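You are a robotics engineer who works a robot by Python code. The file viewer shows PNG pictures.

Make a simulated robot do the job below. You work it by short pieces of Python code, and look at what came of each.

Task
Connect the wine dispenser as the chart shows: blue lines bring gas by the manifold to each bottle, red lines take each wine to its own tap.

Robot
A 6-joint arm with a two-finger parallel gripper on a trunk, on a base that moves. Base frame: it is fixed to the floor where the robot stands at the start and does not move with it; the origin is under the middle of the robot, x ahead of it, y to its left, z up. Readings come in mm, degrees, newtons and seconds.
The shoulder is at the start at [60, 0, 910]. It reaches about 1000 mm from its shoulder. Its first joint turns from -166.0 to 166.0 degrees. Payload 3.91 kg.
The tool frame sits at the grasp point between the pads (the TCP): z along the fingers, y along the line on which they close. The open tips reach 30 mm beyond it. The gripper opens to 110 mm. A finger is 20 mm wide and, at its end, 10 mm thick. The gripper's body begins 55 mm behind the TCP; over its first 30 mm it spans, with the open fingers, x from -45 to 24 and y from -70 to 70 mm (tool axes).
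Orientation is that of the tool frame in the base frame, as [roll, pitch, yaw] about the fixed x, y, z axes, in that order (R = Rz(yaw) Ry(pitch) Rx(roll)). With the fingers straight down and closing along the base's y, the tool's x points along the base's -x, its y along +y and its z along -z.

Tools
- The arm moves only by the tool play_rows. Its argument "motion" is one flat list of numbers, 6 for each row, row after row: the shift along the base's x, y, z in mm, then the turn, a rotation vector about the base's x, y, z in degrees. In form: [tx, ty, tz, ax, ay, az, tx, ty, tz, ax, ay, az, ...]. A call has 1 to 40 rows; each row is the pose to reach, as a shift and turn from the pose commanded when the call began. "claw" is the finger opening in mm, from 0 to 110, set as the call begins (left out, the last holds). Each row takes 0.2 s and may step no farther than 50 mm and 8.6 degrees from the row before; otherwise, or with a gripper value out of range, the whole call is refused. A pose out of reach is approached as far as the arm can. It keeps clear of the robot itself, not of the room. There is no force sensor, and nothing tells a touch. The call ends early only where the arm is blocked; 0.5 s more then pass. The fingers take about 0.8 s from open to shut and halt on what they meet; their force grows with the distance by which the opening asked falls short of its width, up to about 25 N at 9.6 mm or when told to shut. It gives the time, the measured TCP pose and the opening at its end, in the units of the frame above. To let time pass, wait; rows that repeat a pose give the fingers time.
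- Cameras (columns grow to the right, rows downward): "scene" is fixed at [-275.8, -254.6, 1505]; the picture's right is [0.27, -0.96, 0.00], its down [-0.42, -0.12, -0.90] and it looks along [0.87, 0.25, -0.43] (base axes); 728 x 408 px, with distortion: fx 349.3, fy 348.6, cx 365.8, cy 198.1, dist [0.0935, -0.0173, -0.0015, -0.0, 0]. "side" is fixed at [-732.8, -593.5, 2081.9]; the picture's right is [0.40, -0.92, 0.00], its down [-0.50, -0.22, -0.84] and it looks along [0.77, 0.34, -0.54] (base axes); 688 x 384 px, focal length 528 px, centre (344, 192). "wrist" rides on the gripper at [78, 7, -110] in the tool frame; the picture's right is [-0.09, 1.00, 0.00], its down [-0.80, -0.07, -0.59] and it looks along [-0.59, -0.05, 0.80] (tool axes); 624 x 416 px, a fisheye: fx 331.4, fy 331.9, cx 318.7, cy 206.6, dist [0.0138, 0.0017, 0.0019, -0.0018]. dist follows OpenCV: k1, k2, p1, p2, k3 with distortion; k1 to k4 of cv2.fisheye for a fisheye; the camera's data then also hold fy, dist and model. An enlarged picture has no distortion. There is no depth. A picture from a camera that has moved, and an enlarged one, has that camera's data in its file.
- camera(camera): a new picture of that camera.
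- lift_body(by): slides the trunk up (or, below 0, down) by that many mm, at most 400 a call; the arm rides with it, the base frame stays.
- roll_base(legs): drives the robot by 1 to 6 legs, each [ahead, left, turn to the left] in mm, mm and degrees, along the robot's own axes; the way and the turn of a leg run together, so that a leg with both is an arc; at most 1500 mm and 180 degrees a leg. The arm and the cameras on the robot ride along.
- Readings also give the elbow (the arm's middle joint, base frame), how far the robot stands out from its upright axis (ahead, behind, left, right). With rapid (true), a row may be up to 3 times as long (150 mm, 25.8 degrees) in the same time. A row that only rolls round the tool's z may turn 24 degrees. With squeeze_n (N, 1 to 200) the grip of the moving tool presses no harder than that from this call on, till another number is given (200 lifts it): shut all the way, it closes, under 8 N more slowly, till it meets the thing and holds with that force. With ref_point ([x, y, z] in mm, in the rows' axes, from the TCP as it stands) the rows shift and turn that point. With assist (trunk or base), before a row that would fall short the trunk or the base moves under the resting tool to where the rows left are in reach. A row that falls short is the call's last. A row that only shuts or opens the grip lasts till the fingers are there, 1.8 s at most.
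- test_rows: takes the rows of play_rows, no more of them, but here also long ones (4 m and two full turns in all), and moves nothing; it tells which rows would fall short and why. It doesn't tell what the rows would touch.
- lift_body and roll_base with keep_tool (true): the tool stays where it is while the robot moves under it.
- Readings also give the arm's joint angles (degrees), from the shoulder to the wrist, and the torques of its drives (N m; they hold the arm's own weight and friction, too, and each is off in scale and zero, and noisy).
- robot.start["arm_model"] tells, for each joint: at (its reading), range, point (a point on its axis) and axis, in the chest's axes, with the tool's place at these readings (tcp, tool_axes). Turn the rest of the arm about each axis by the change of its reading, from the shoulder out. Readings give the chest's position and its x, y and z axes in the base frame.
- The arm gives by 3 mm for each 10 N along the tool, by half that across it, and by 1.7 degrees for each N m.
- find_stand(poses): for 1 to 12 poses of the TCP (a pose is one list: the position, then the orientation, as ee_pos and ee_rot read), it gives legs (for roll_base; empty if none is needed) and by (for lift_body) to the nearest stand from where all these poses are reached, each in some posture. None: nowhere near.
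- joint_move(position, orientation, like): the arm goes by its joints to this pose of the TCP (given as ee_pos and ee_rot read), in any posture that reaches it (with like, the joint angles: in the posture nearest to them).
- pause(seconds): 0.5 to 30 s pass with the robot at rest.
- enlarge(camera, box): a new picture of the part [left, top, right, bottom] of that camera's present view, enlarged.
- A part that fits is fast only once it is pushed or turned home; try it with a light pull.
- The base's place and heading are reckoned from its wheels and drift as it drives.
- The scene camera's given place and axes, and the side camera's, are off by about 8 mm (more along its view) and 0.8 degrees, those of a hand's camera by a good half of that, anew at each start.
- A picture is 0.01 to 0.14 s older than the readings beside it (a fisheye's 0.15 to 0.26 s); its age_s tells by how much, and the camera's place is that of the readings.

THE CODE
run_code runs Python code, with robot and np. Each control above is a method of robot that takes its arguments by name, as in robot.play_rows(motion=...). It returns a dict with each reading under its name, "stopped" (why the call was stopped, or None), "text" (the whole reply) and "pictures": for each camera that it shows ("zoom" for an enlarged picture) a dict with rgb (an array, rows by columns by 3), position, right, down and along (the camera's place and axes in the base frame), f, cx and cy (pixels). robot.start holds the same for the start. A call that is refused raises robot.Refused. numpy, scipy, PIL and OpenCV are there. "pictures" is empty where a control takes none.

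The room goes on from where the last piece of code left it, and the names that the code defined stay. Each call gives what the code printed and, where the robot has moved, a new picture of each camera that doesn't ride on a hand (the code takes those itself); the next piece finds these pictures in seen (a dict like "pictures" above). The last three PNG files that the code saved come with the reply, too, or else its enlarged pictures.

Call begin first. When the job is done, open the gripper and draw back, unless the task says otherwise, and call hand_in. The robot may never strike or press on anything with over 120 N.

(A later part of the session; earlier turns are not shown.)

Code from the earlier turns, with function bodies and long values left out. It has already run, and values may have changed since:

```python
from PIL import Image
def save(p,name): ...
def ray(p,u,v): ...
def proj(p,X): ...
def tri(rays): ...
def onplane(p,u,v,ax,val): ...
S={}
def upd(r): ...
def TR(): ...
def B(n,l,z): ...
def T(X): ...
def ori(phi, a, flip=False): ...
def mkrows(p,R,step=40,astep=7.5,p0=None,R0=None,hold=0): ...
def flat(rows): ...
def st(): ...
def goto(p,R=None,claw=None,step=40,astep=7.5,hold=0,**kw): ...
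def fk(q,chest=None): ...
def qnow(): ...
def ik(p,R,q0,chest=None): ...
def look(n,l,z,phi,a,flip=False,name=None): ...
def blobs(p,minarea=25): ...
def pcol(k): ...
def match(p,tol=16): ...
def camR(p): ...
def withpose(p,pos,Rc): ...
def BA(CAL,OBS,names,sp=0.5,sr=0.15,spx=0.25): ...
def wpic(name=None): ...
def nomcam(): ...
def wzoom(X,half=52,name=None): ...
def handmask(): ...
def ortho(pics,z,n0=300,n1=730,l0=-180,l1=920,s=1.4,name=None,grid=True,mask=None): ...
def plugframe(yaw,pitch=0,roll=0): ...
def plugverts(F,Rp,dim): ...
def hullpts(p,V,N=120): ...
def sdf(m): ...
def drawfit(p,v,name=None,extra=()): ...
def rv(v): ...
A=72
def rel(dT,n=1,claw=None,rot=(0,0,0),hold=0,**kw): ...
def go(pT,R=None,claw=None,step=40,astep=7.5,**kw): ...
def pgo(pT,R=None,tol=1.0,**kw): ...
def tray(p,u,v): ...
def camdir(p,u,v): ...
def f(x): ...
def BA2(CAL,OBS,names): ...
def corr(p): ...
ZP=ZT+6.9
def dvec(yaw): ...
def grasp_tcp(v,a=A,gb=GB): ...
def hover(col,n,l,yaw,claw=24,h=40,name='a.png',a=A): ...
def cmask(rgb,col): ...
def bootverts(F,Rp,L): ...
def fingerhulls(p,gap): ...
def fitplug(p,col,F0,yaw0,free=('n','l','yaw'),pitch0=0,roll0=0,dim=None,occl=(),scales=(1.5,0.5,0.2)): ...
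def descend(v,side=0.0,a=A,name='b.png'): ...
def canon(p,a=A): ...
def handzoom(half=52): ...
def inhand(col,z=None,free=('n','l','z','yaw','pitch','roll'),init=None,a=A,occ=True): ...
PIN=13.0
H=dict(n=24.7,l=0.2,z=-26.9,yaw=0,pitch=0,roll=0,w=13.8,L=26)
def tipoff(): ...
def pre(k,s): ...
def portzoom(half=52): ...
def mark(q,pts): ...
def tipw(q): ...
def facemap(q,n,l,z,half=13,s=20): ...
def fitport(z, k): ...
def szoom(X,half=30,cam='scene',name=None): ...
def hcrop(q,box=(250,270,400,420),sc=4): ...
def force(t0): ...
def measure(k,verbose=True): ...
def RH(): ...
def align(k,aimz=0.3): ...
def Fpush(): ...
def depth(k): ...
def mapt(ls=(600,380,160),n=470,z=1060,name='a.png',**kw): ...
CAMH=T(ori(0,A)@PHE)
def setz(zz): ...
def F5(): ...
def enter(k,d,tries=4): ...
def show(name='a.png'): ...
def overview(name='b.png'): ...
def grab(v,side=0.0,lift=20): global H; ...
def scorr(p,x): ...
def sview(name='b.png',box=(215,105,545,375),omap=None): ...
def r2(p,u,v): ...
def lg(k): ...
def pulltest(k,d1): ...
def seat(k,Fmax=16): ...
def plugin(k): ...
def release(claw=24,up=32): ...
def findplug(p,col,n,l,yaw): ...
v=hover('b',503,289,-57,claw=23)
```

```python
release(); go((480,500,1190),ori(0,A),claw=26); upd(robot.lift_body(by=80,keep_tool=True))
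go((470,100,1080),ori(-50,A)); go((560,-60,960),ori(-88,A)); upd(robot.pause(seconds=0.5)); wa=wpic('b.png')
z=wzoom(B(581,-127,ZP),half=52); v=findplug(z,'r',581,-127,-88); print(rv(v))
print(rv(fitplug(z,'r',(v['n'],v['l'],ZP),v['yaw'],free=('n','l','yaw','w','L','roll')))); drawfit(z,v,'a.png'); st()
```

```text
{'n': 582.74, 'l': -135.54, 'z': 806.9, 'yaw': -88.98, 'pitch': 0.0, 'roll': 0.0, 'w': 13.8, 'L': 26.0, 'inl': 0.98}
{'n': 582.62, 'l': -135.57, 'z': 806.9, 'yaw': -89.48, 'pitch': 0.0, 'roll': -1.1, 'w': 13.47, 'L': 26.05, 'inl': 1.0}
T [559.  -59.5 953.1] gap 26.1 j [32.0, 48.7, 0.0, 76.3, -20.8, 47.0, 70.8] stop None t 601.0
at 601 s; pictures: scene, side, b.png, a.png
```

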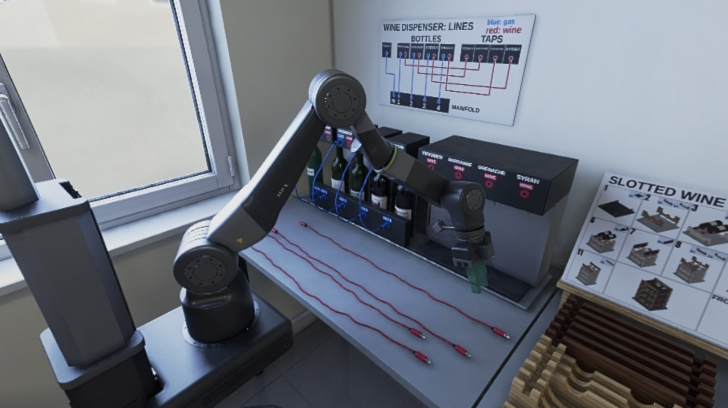

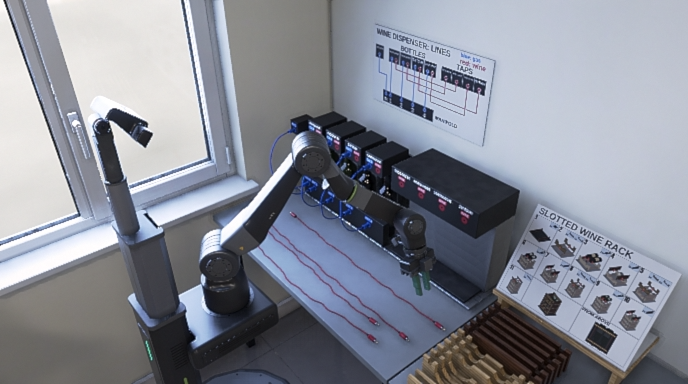

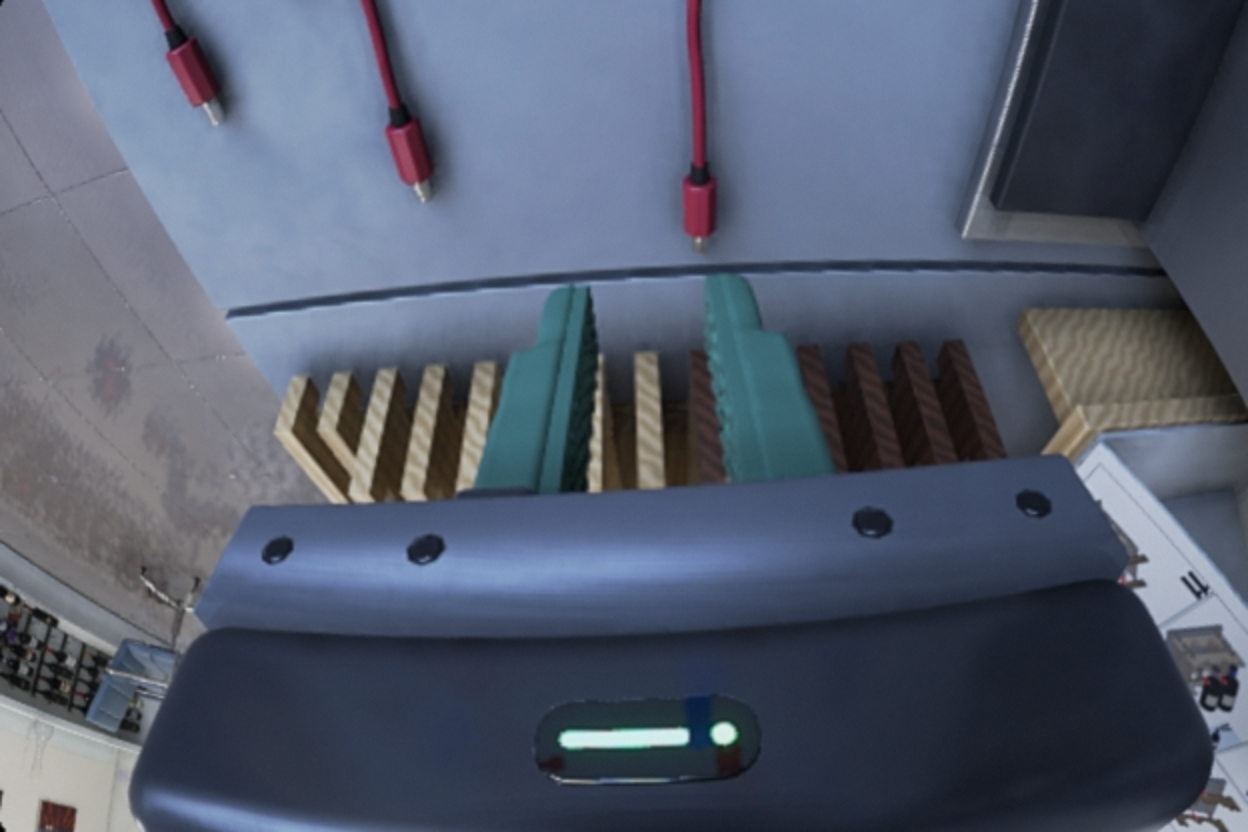

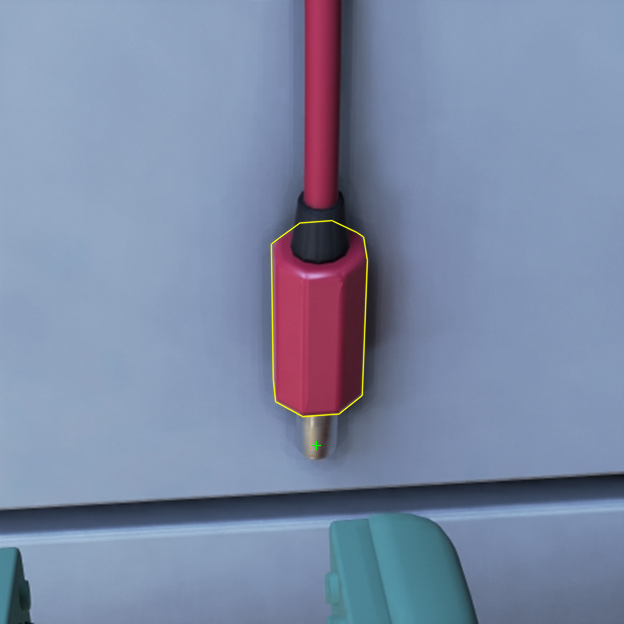

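```python
z=wzoom(B(383,-35,ZP),half=52); v4=findplug(z,'r',383,-30,-88); v4=fitplug(z,'r',(v4['n'],v4['l'],ZP),v4['yaw'],free=('n','l','yaw','w','L','roll')); print(rv(v4))
F=B(v4['n'],v4['l'],ZP); dd=B(*dvec(v4['yaw'])); drawfit(z,v4,'d.png',extra=[F+dd*14,F+dd*16])
v=hover('r',582.5,-122.5,-89,claw=26); grab(v)
Image.open('d.png').save('a.png')
```

```text
{'n': 387.86, 'l': -39.53, 'z': 806.9, 'yaw': -86.01, 'pitch': 0.0, 'roll': 5.57, 'w': 13.85, 'L': 25.51, 'inl': 0.94}
{'n': 582.76, 'l': -135.93, 'z': 806.9, 'yaw': -89.14, 'pitch': 0.0, 'roll': 0.0, 'w': 13.8, 'L': 26.0, 'inl': 0.97}
low {'n': 582.98, 'l': -135.43, 'z': 806.9, 'yaw': -89.11, 'pitch': 0.0, 'roll': 0.0, 'w': 13.8, 'L': 26.0, 'inl': 0.81}
at [ 0.9 -0.7  0.4]
open {'n': 25.17, 'l': -0.87, 'z': -28.8, 'yaw': -0.14, 'pitch': 0.0, 'roll': 1.15, 'w': 13.8, 'L': 26.0, 'inl': 1.0} z by pose -26.2
held {'n': 24.77, 'l': 0.33, 'z': -28.24, 'yaw': 0.0, 'pitch': 0.0, 'roll': 1.64, 'w': 13.8, 'L': 26.0, 'inl': 1.0} gap 13.0
free {'n': 24.9, 'l': 0.47, 'z': -28.24, 'yaw': 1.01, 'pitch': 0.96, 'roll': 1.55, 'w': 13.8, 'L': 26.0, 'inl': 1.0}
at 608 s; pictures: scene, side, b.png, c.png, a.png
```

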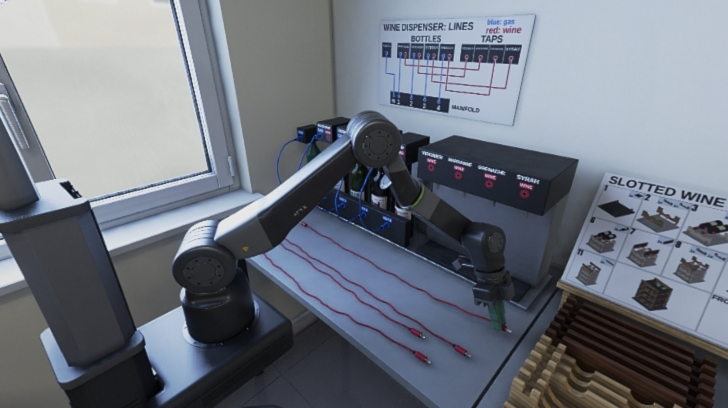

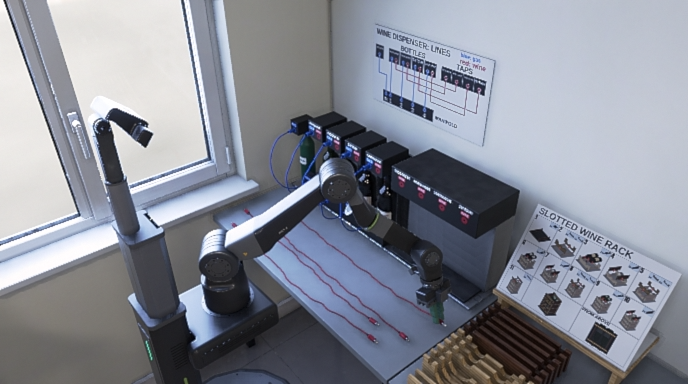

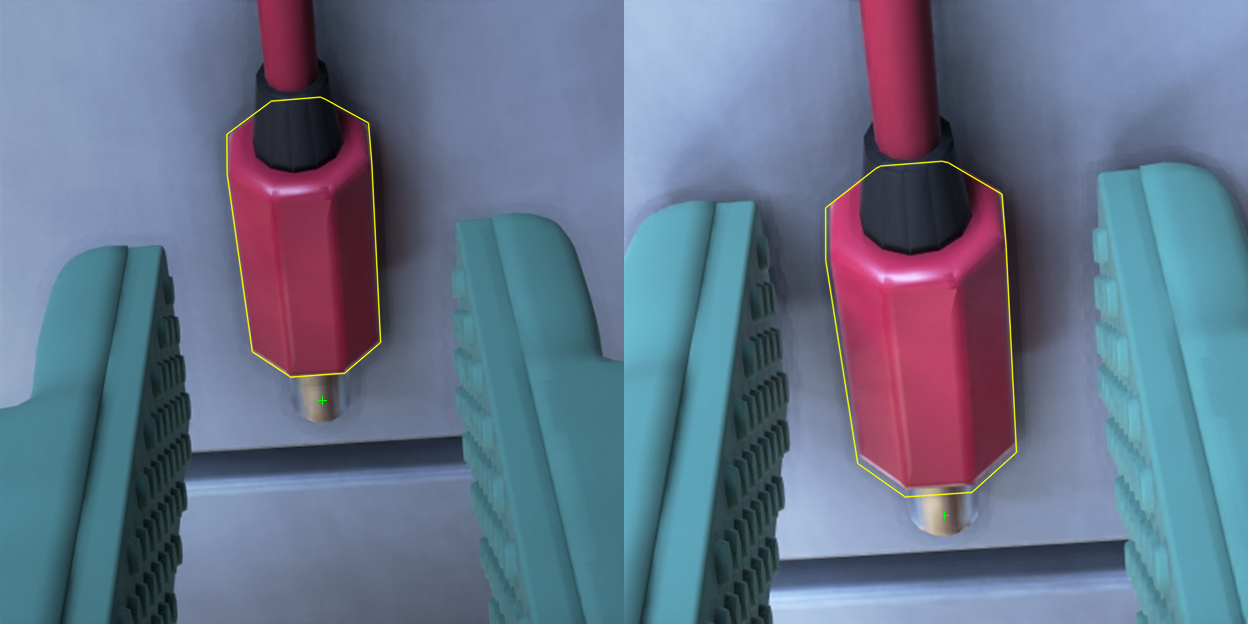

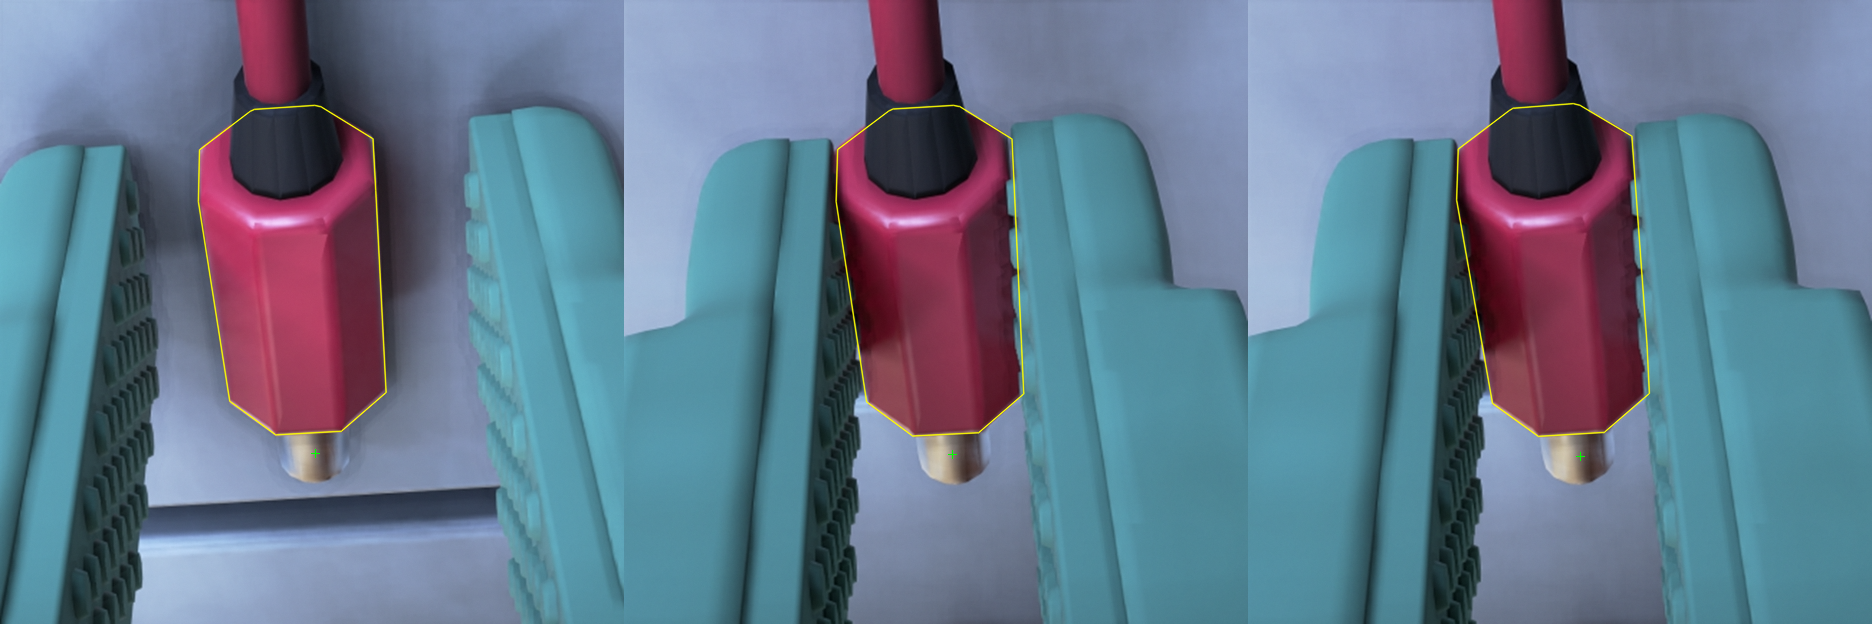

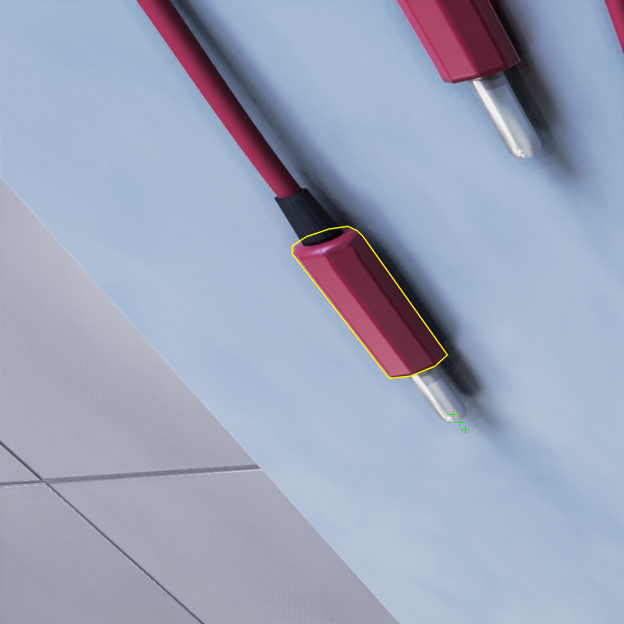

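```python
setz(-27.8)
go((520,-110,980),ori(-95,A),step=25); go((380,-110,1090),ori(-100,A),step=20); go((310,-140,1190),ori(-100,A),step=15); st()
p=sview(box=(230,170,450,320),omap='a.png')
```

```text
T [ 312.9 -137.6 1191.4] gap 13.0 j [55.4, 23.2, 0.0, 75.2, -13.9, 69.4, 49.7] stop None t 614.9
at 615 s; pictures: scene, side, b.png, a.png
```

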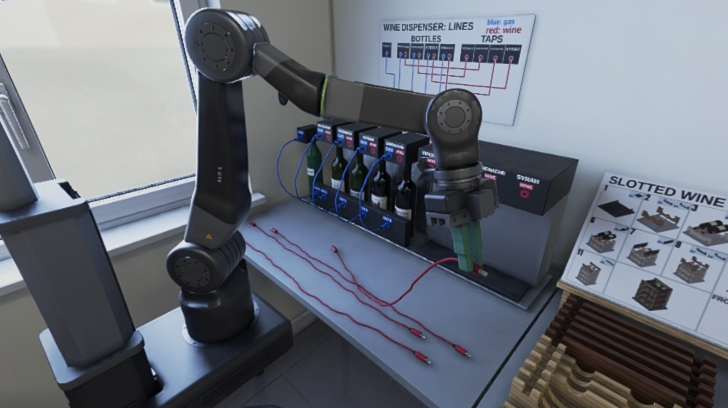

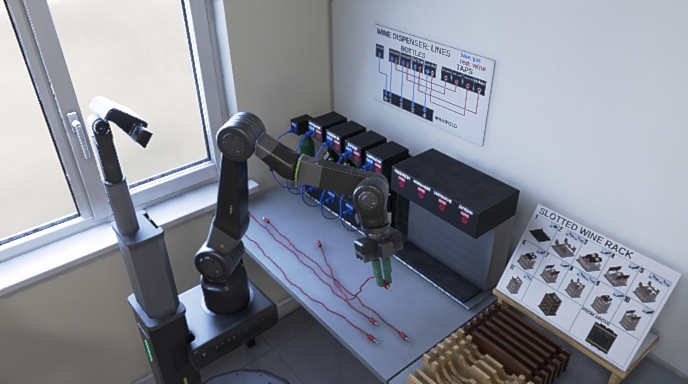

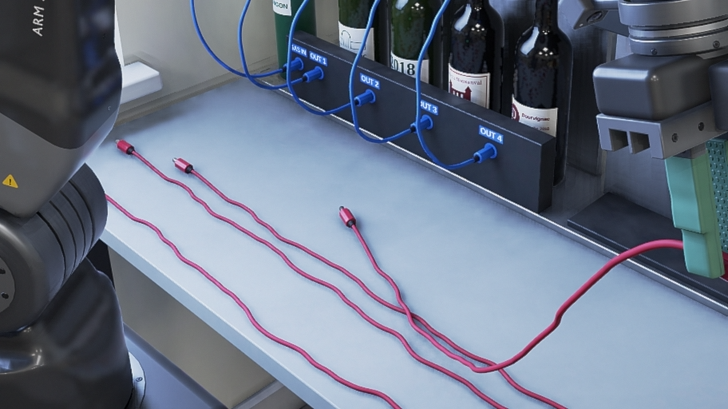

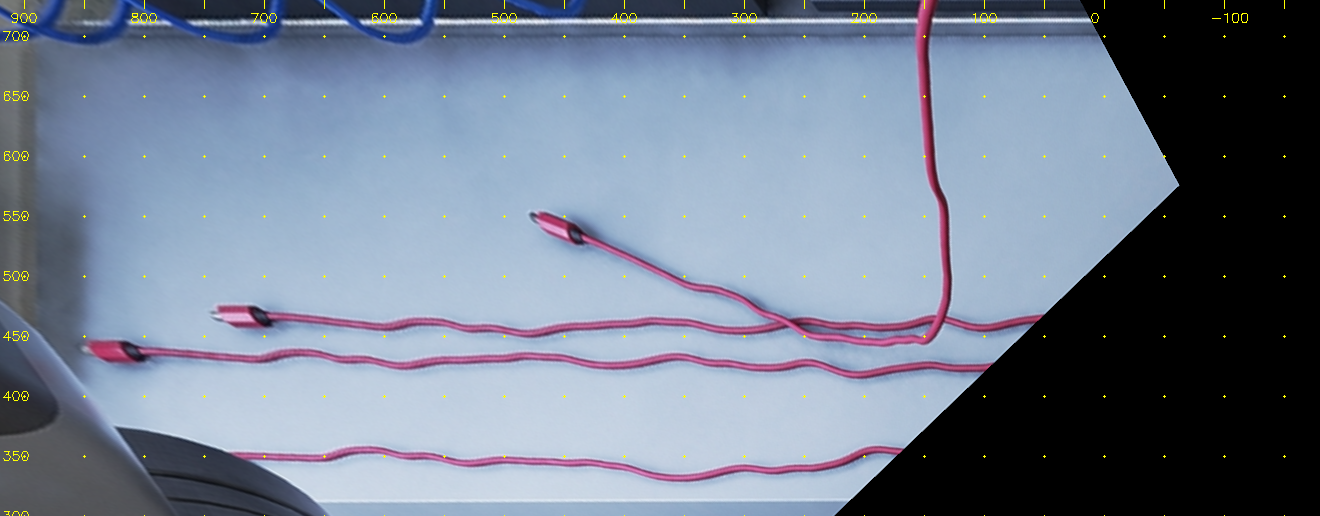

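```python
go((310,-160,1280),ori(-100,A),step=15); go((450,-130,1230),ori(-55,A),step=25); go((560,-80,1175),ori(-5,A),step=25); go(pre('tS',50),ori(0,A),step=25); st()
pgo(pre('tS',18),ori(0,A),tol=2); d,q,f_=measure('tS'); print(f_); save(q,'c.png')
p=sview(box=(290,150,560,350),omap='a.png')
```

```text
T [ 619.8  -77.2 1161.6] gap 13.0 j [38.2, 43.3, 0.0, 44.3, 10.7, 78.3, -37.5] stop None t 622.3
  port-tip [19.33, -2.64, 0.3] rad 10.31 92 resp 61 dn_pose 19.0
{'P': array([ 56.2,  -2.3, -27.3]), 'Pc': array([ 56.2,  -1.2, -28.3]), 'rad': np.float64(10.311887919745226), 'ni': 92, 'dc': array([ 0. , -0.1]), 'resp': 60.94184494018555, 'cam': array([-107. ,    4.1,   81.3])}
at 624 s; pictures: scene, side, c.png, b.png, a.png
```

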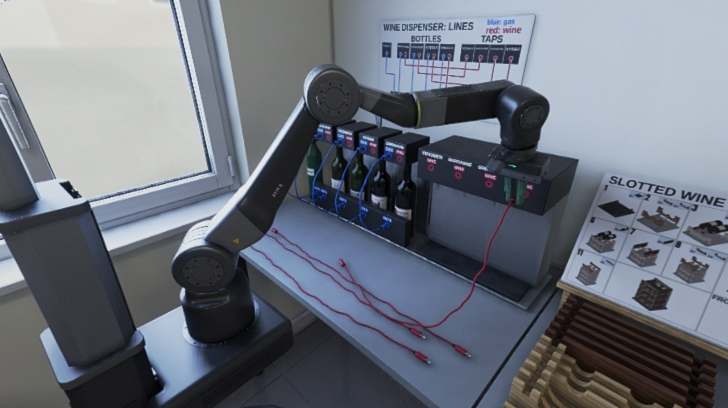

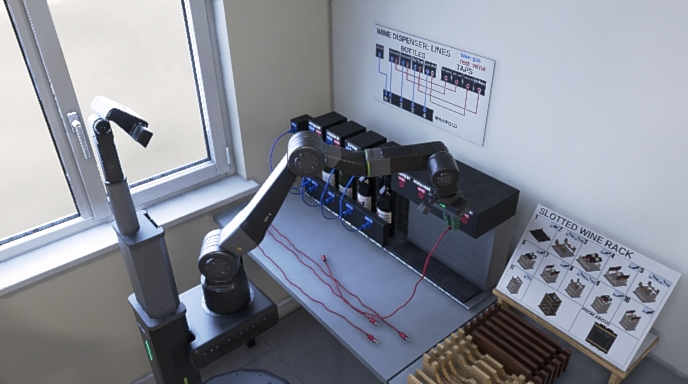

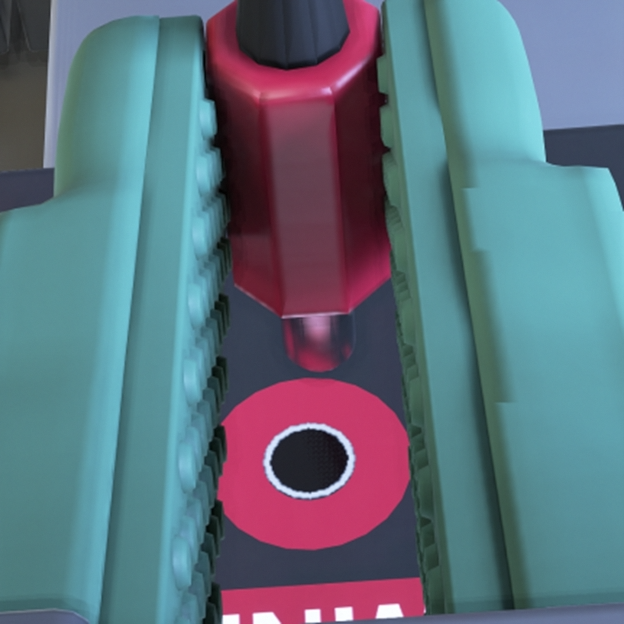

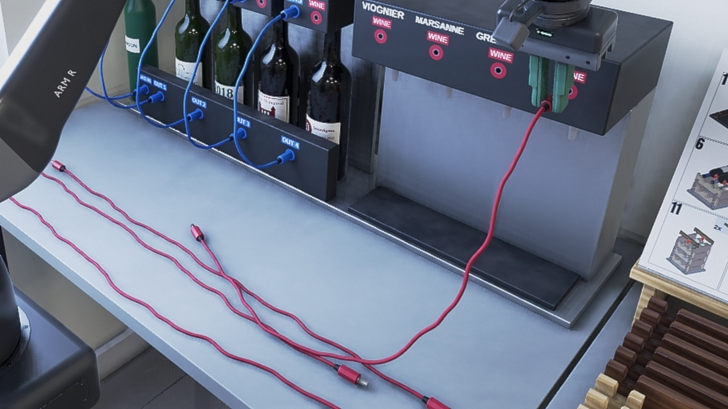

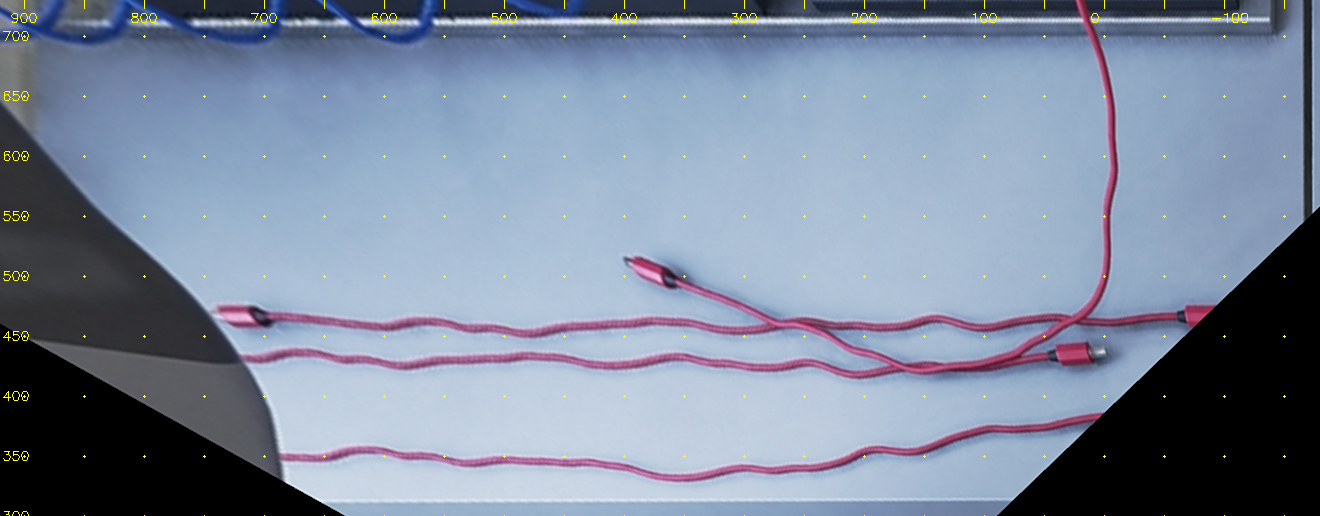

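```python
hz=handzoom(); v3,i3=inhand('r',hz,free=('n','l','roll','yaw','pitch'),init=H); print(rv(v3)); print(rv({k:H[k] for k in ('n','l','z')}))
Image.fromarray(np.hstack([S['held']['rgb'],i3])).save('a.png')
```

```text
{'n': 25.17, 'l': 0.15, 'z': -27.8, 'yaw': -0.44, 'pitch': 4.19, 'roll': 1.98, 'w': 13.8, 'L': 26.0, 'inl': 0.91}
{'n': 24.23, 'l': 0.35, 'z': -27.8}
at 624 s; pictures: a.png
```

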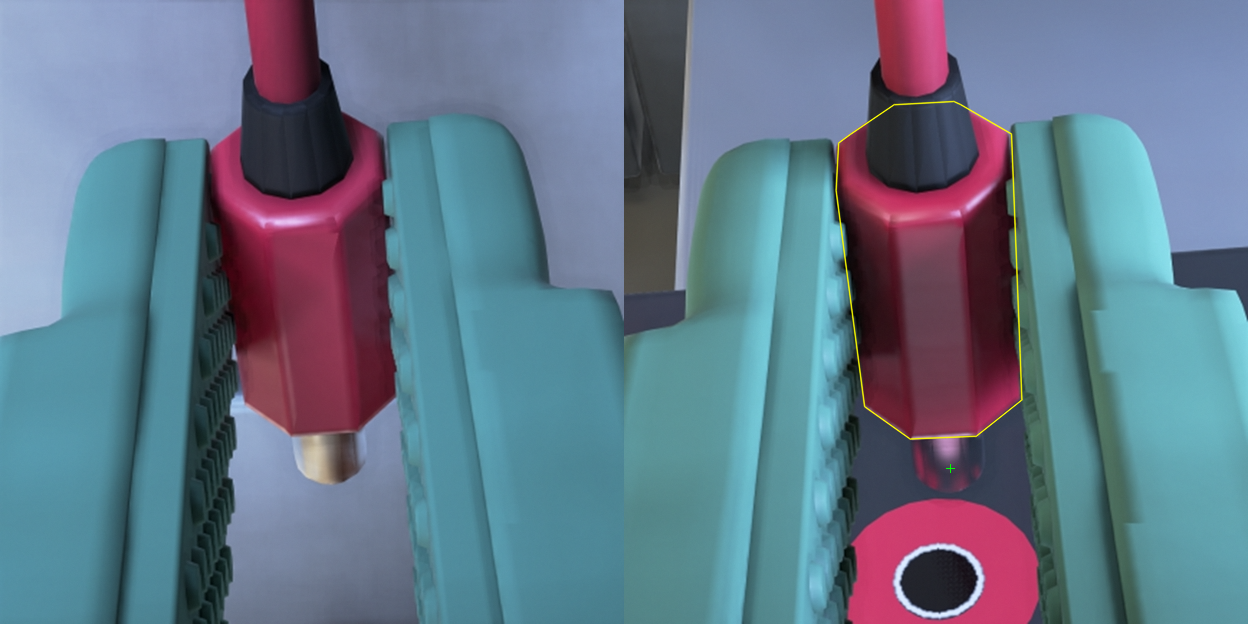

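```python
H.update(n=24.3,l=0.12,z=-27.45,pitch=2.3,yaw=-0.7)
print(proj(canon(hz),B(*tipoff())))
def align(k,aimz=0.3):
    pgo(pre(k,18),ori(0,A),tol=2.5)
    d,q0,f_=measure(k); assert f_['resp']>30 and np.abs(d[1:]).max()<5.5
    rel((d[0]-7,d[1],d[2]+aimz)); d,q,f_=measure(k)
    for i in range(6):
        assert f_['resp']>20 and np.abs(d[1:]).max()<4
        if d[0]<5.3 and abs(d[1])<0.6 and abs(d[2]+aimz)<0.65: break
        rel((max(min(d[0]-4,2.0),-1),0.6*d[1],0.6*(d[2]+aimz))); d,q,f_=measure(k)
    S['t0']=np.array(S['r']['joint torques']); S['dn']=d[0]; S['ims']=[q0['rgb'],q['rgb']]
    return d
ok=plugin('tS')
```

```text
[325.1 468.9]
  port-tip [17.73, -2.1, 0.87] rad 10.27 89 resp 67 dn_pose 17.1
  port-tip [7.1, -1.55, -0.85] rad 10.25 58 resp 58 dn_pose 6.3
  port-tip [5.2, 0.22, 1.01] rad 10.26 64 resp 64 dn_pose 4.5
  port-tip [4.41, 0.87, -0.32] rad 10.26 58 resp 67 dn_pose 3.7
  port-tip [3.78, -0.23, -0.06] rad 10.21 56 resp 63 dn_pose 2.7
  enter adv 1.0 depth 2.7 F 0.4 [ 0.1 -0.4 -0. ]
  enter adv 2.8 depth 4.0 F 1.7 [1.2 0.3 2.4]
  seat 4.7/2.8 8.3/3.5 9.0/5.3 9.4/8.5 9.9/10.0 10.5/12.8 14.7/11.1 14.9/14.6 14.9/16.6
  pull 14.8/2.3 14.7/1.1 14.8/-3.1 depth 14.4 -> 14.4
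  again 12.3, rest 1.5
OK tS
at 640 s; pictures: scene, side, a.png
```

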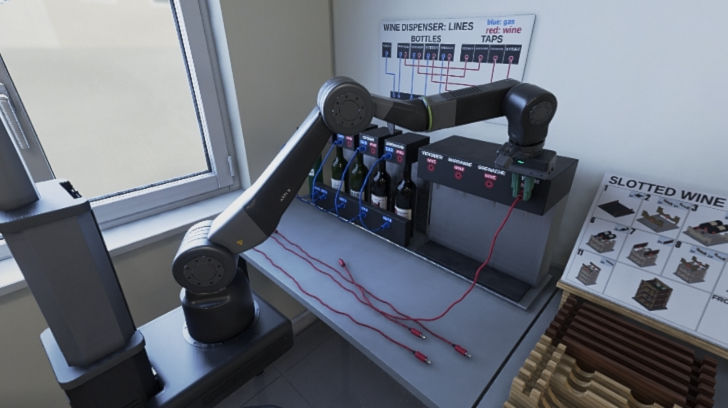

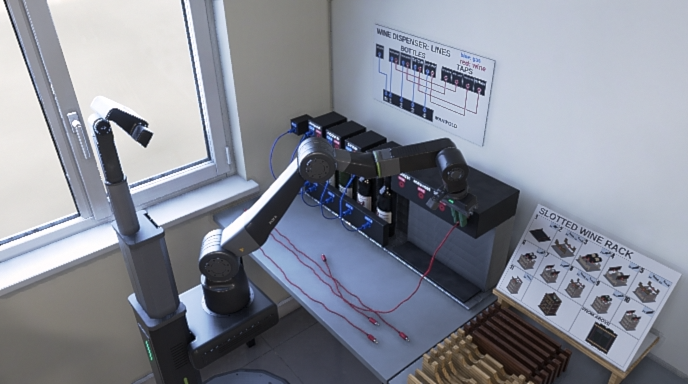

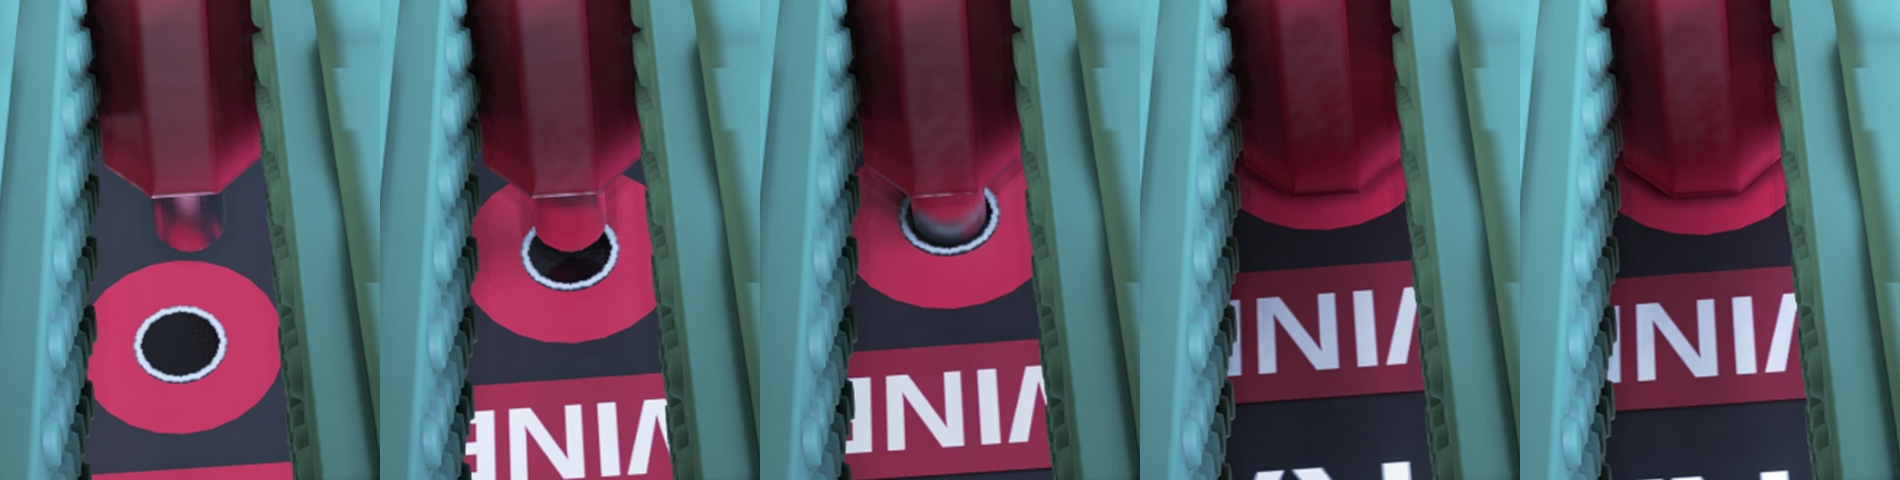

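```python
release(); go((480,100,1200),ori(10,A),claw=24); upd(robot.lift_body(by=-70,keep_tool=True)); go((440,330,1000),ori(62,A)); go((470,360,920),ori(65,A))
v=hover('r',502,376,65,claw=24); st()
```

```text
{'n': 506.12, 'l': 383.59, 'z': 806.9, 'yaw': 67.03, 'pitch': 0.0, 'roll': 0.0, 'w': 13.8, 'L': 26.0, 'inl': 0.69}
T [497.4 366.8 873.1] gap 23.7 j [-1.8, 31.2, 0.0, 105.0, 26.4, 37.9, -81.9] stop None t 652.5
at 653 s; pictures: scene, side, a.png
```

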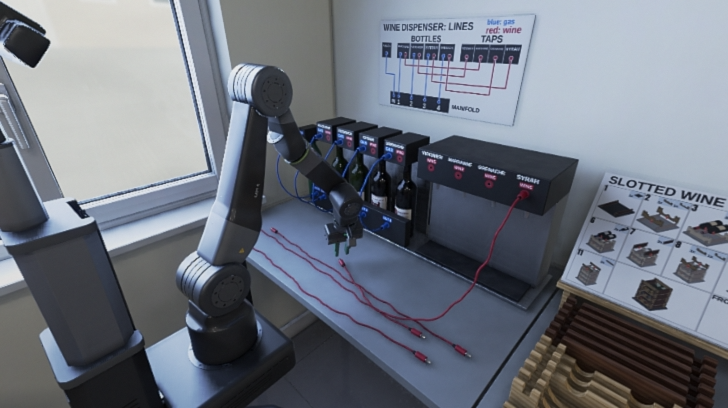

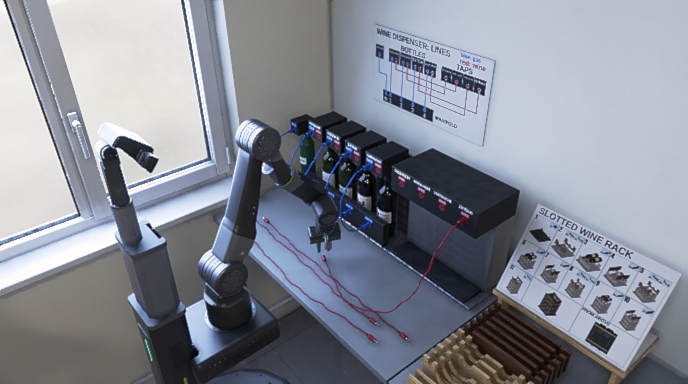

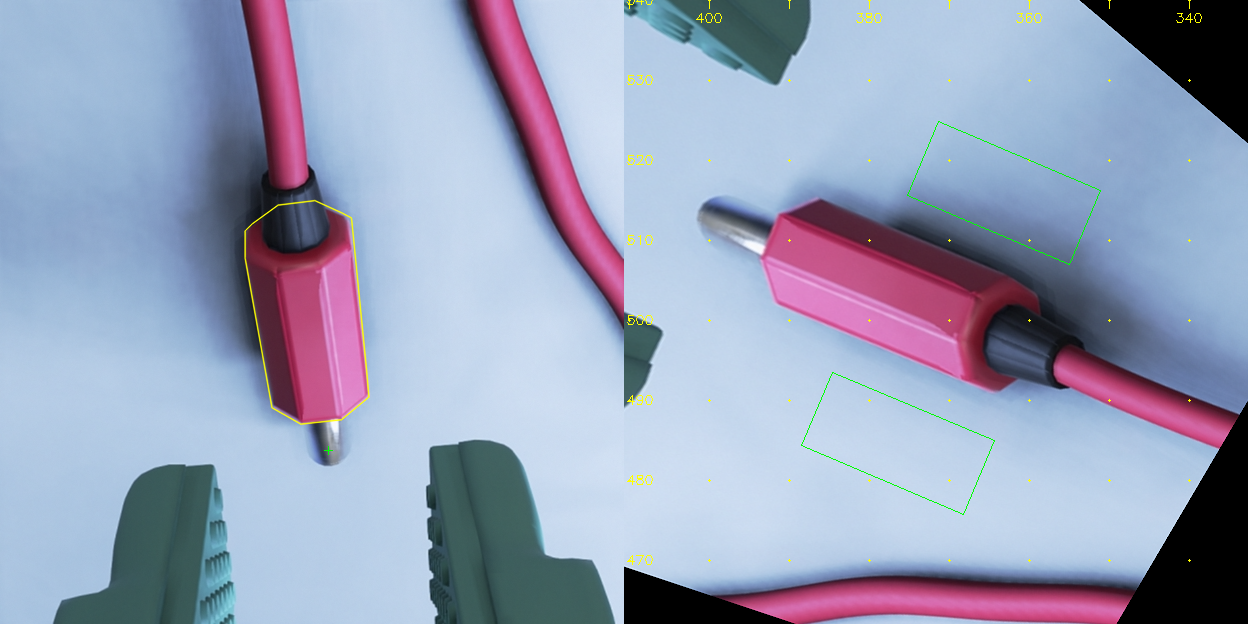

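```python
_cm=cmask
def cmask(rgb,col,_cm=_cm):
    if col=='b': return _cm(rgb,col)
    im=rgb.astype(np.float32); return (im[...,0]>im[...,1]+13)&(im[...,2]>im[...,1]-2)
def tipof(v): return np.array([v['n'],v['l'],v['z']])+T(plugframe(v['yaw'],v['pitch'])[:,0])*PIN
def recheck(name='b.png'):
    upd(robot.pause(seconds=0.5)); hz=handzoom(); col=H['col']; fr=('n','l','roll','yaw','pitch'); H0=H.get('H0') or {k:H[k] for k in ('n','l','z','yaw','pitch','roll')}
    va,_=inhand(col,S['held'],free=fr,init=H0); vb,ib=inhand(col,hz,free=fr,init=H0)
    dt=tipof(vb)-tipof(va); ray_=tipof(va)-CAMH; ray_/=np.linalg.norm(ray_); dt-=ray_*(dt@ray_)
    dz=dt[2]-dt[0]*ray_[2]/ray_[0]; print('recheck',rv(vb),'tip shift l %.2f z %.2f'%(dt[1],dz))
    H['H0']=H0
    if vb['inl']>0.8 and abs(dz)<3: H['l']=H0['l']+0.7*dt[1]; H['z']=H0['z']+0.7*dz
    im=mark(canon(hz),[(B(*tipoff()),(0,255,0))]); i0=mark(canon(S['held']),[(B(*tipof(H0)),(0,255,0))])
    Image.fromarray(np.hstack([i0,im,ib])).save(name)
v=hover('r',501,372,67,claw=24); grab(v)
go((470,380,950),ori(55,A),step=25); go((480,410,1090),ori(25,A),step=25); go((550,425,1165),ori(0,A),step=25); go(pre('Sw',45),ori(0,A),step=25); st()
recheck(); sview('a.png',box=(290,110,560,350))
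```

```text
{'n': 506.08, 'l': 384.03, 'z': 806.9, 'yaw': 68.0, 'pitch': 0.0, 'roll': 0.0, 'w': 13.8, 'L': 26.0, 'inl': 1.0}
low {'n': 506.02, 'l': 383.79, 'z': 806.9, 'yaw': 67.83, 'pitch': 0.0, 'roll': 0.0, 'w': 13.8, 'L': 26.0, 'inl': 0.97}
at [-0.6 -0.2 -0.3]
open {'n': 26.51, 'l': -0.51, 'z': -27.33, 'yaw': 0.12, 'pitch': 0.0, 'roll': 0.26, 'w': 13.8, 'L': 26.0, 'inl': 1.0} z by pose -25.5
held {'n': 25.35, 'l': 0.45, 'z': -26.93, 'yaw': 0.0, 'pitch': 0.0, 'roll': -0.28, 'w': 13.8, 'L': 26.0, 'inl': 1.0} gap 12.9
free {'n': 25.29, 'l': 0.63, 'z': -26.93, 'yaw': 1.05, 'pitch': -0.68, 'roll': 2.51, 'w': 13.8, 'L': 26.0, 'inl': 1.0}
T [ 623.7  424.  1161.4] gap 12.9 j [-15.9, 20.8, 0.0, 70.7, -5.5, 71.2, 18.5] stop None t 665.7
recheck {'n': 25.37, 'l': 0.35, 'z': -26.93, 'yaw': 0.28, 'pitch': 0.13, 'roll': 0.09, 'w': 13.8, 'L': 26.0, 'inl': 0.91} tip shift l -0.46 z 0.25
at 666 s; pictures: scene, side, c.png, b.png, a.png
```

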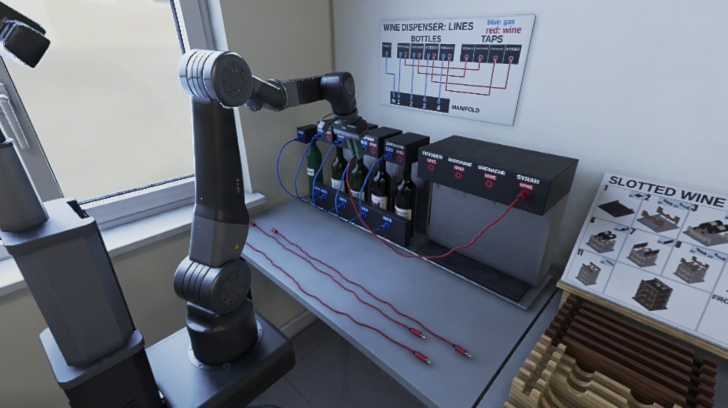

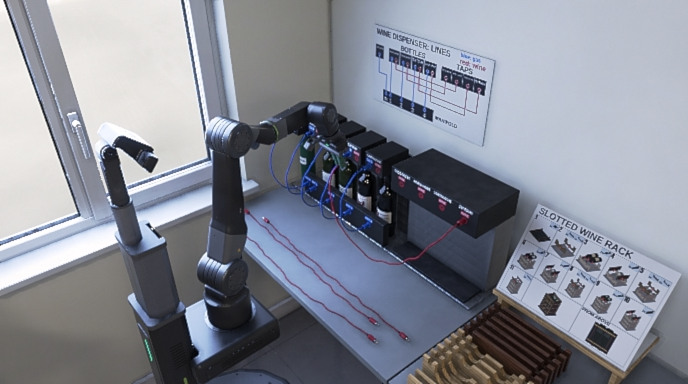

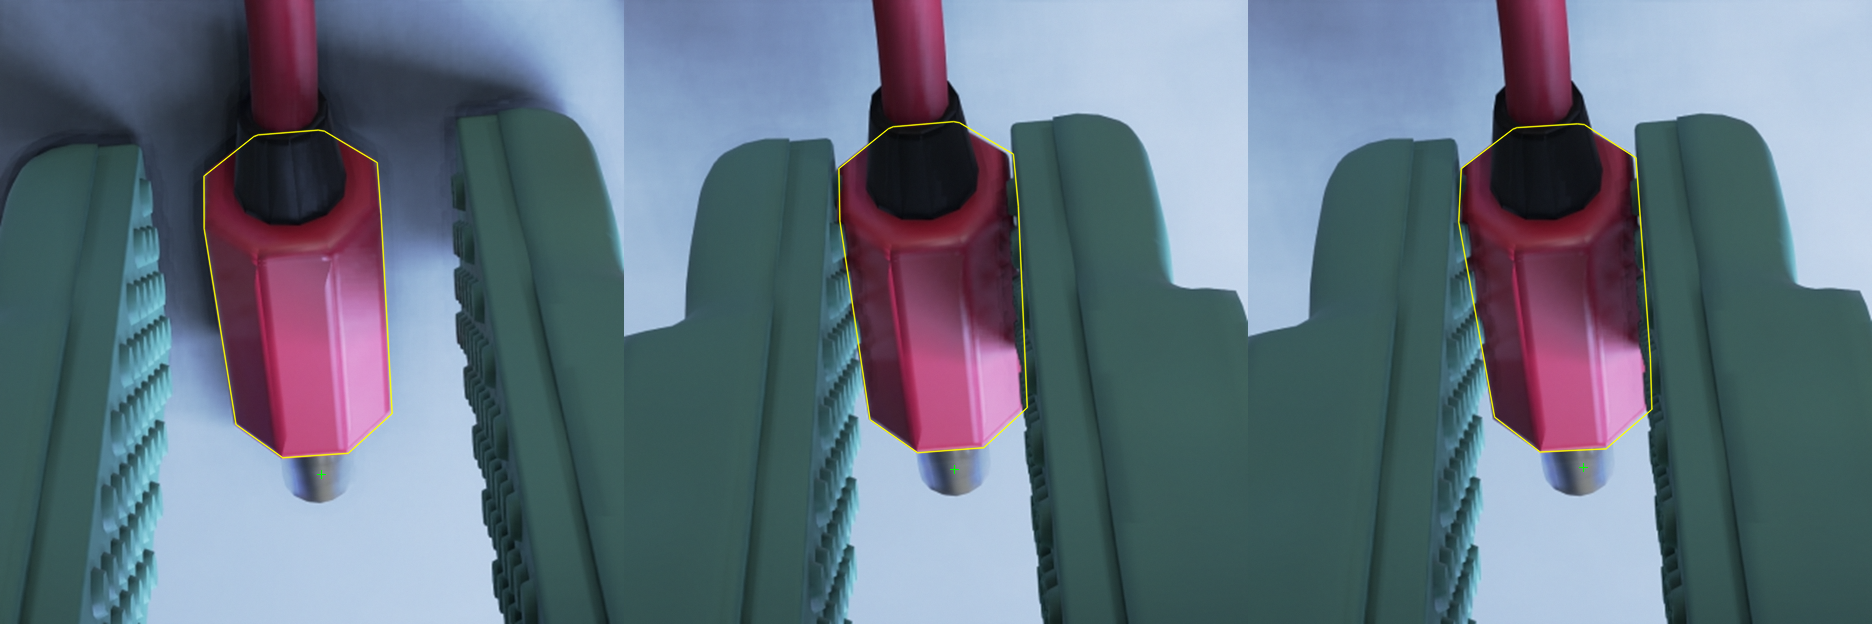

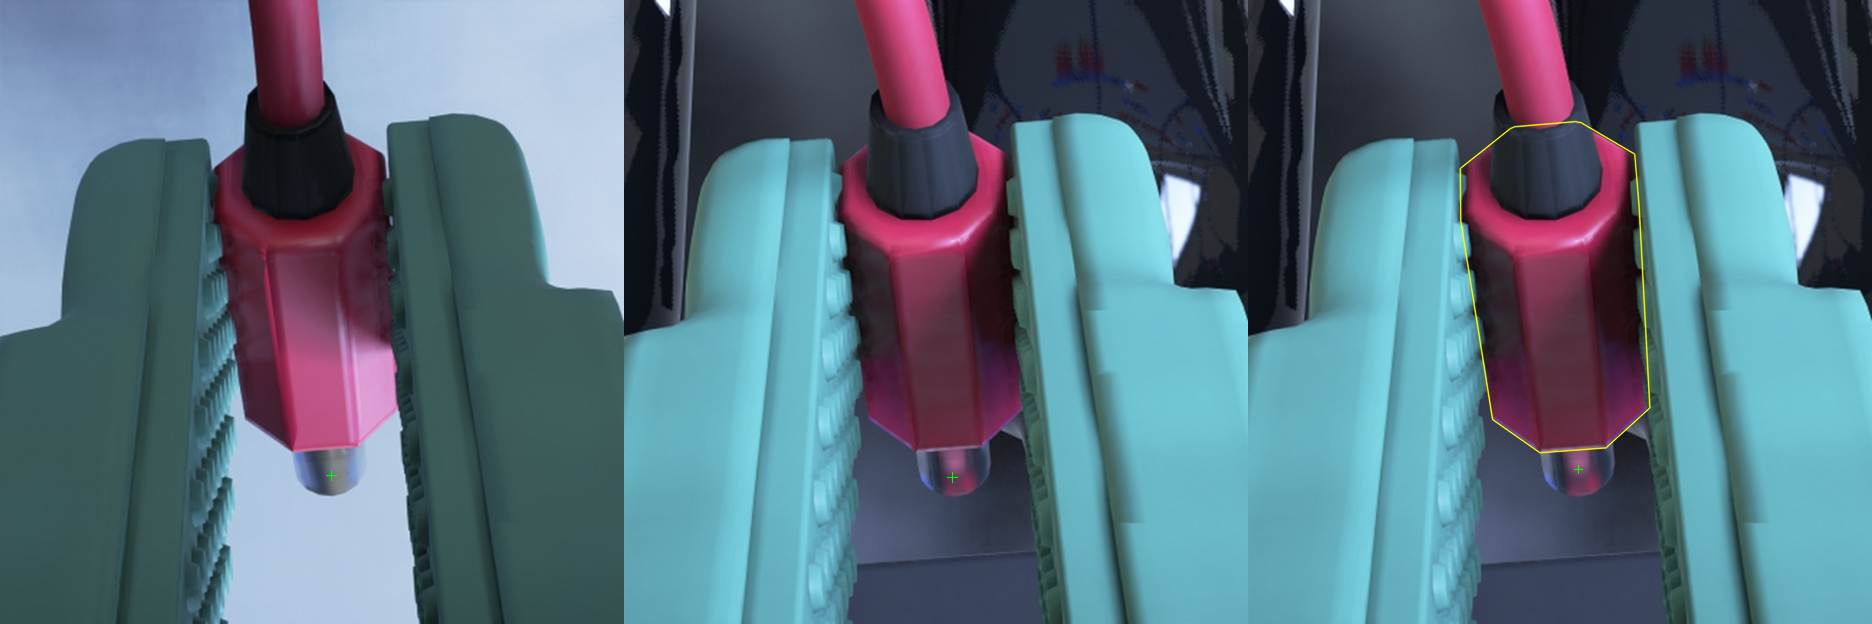

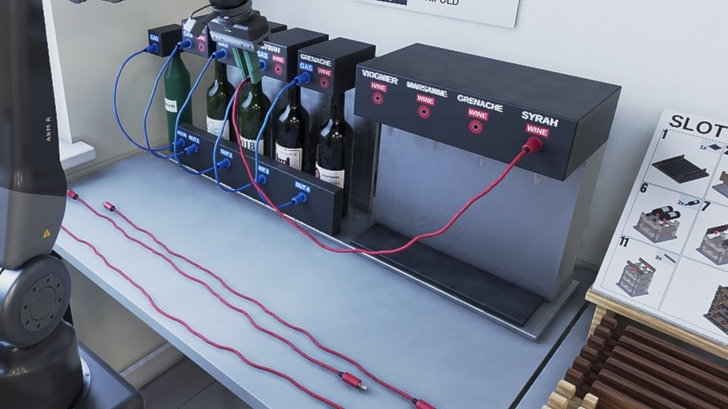

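```python
H['l']=0.35; H['z']=H['H0']['z']
ok=plugin('Sw')
if ok:
    release(claw=22); go((470,400,1190),ori(0,A)); sview('b.png',box=(250,110,560,380),omap='c.png')
```

```text
port-tip [18.85, 1.69, 0.21] rad 10.39 82 resp 46 dn_pose 19.2
  port-tip [7.17, -0.39, 0.98] rad 10.31 68 resp 55 dn_pose 6.8
  port-tip [5.13, 0.04, 1.1] rad 10.30 54 resp 55 dn_pose 4.7
  port-tip [5.18, -0.15, -0.67] rad 10.35 49 resp 51 dn_pose 5.2
  enter adv 1.0 depth 1.8 F -0.1 [-0.2 -0.3 -0. ]
  enter adv 2.8 depth 3.3 F 2.2 [ 1.6 -0.8  2.5]
  enter adv 4.6 depth 3.6 F 4.0 [3.  0.1 3.2]
  seat 6.4/4.4 7.4/4.0 7.7/6.6 9.0/9.6 11.0/12.1 13.5/11.0 14.0/15.3 14.0/18.8
  pull 14.1/-1.2 14.3/-4.9 depth 13.8 -> 13.4
  again 11.0, rest -4.0
OK Sw
at 688 s; pictures: scene, side, a.png, b.png, c.png
```

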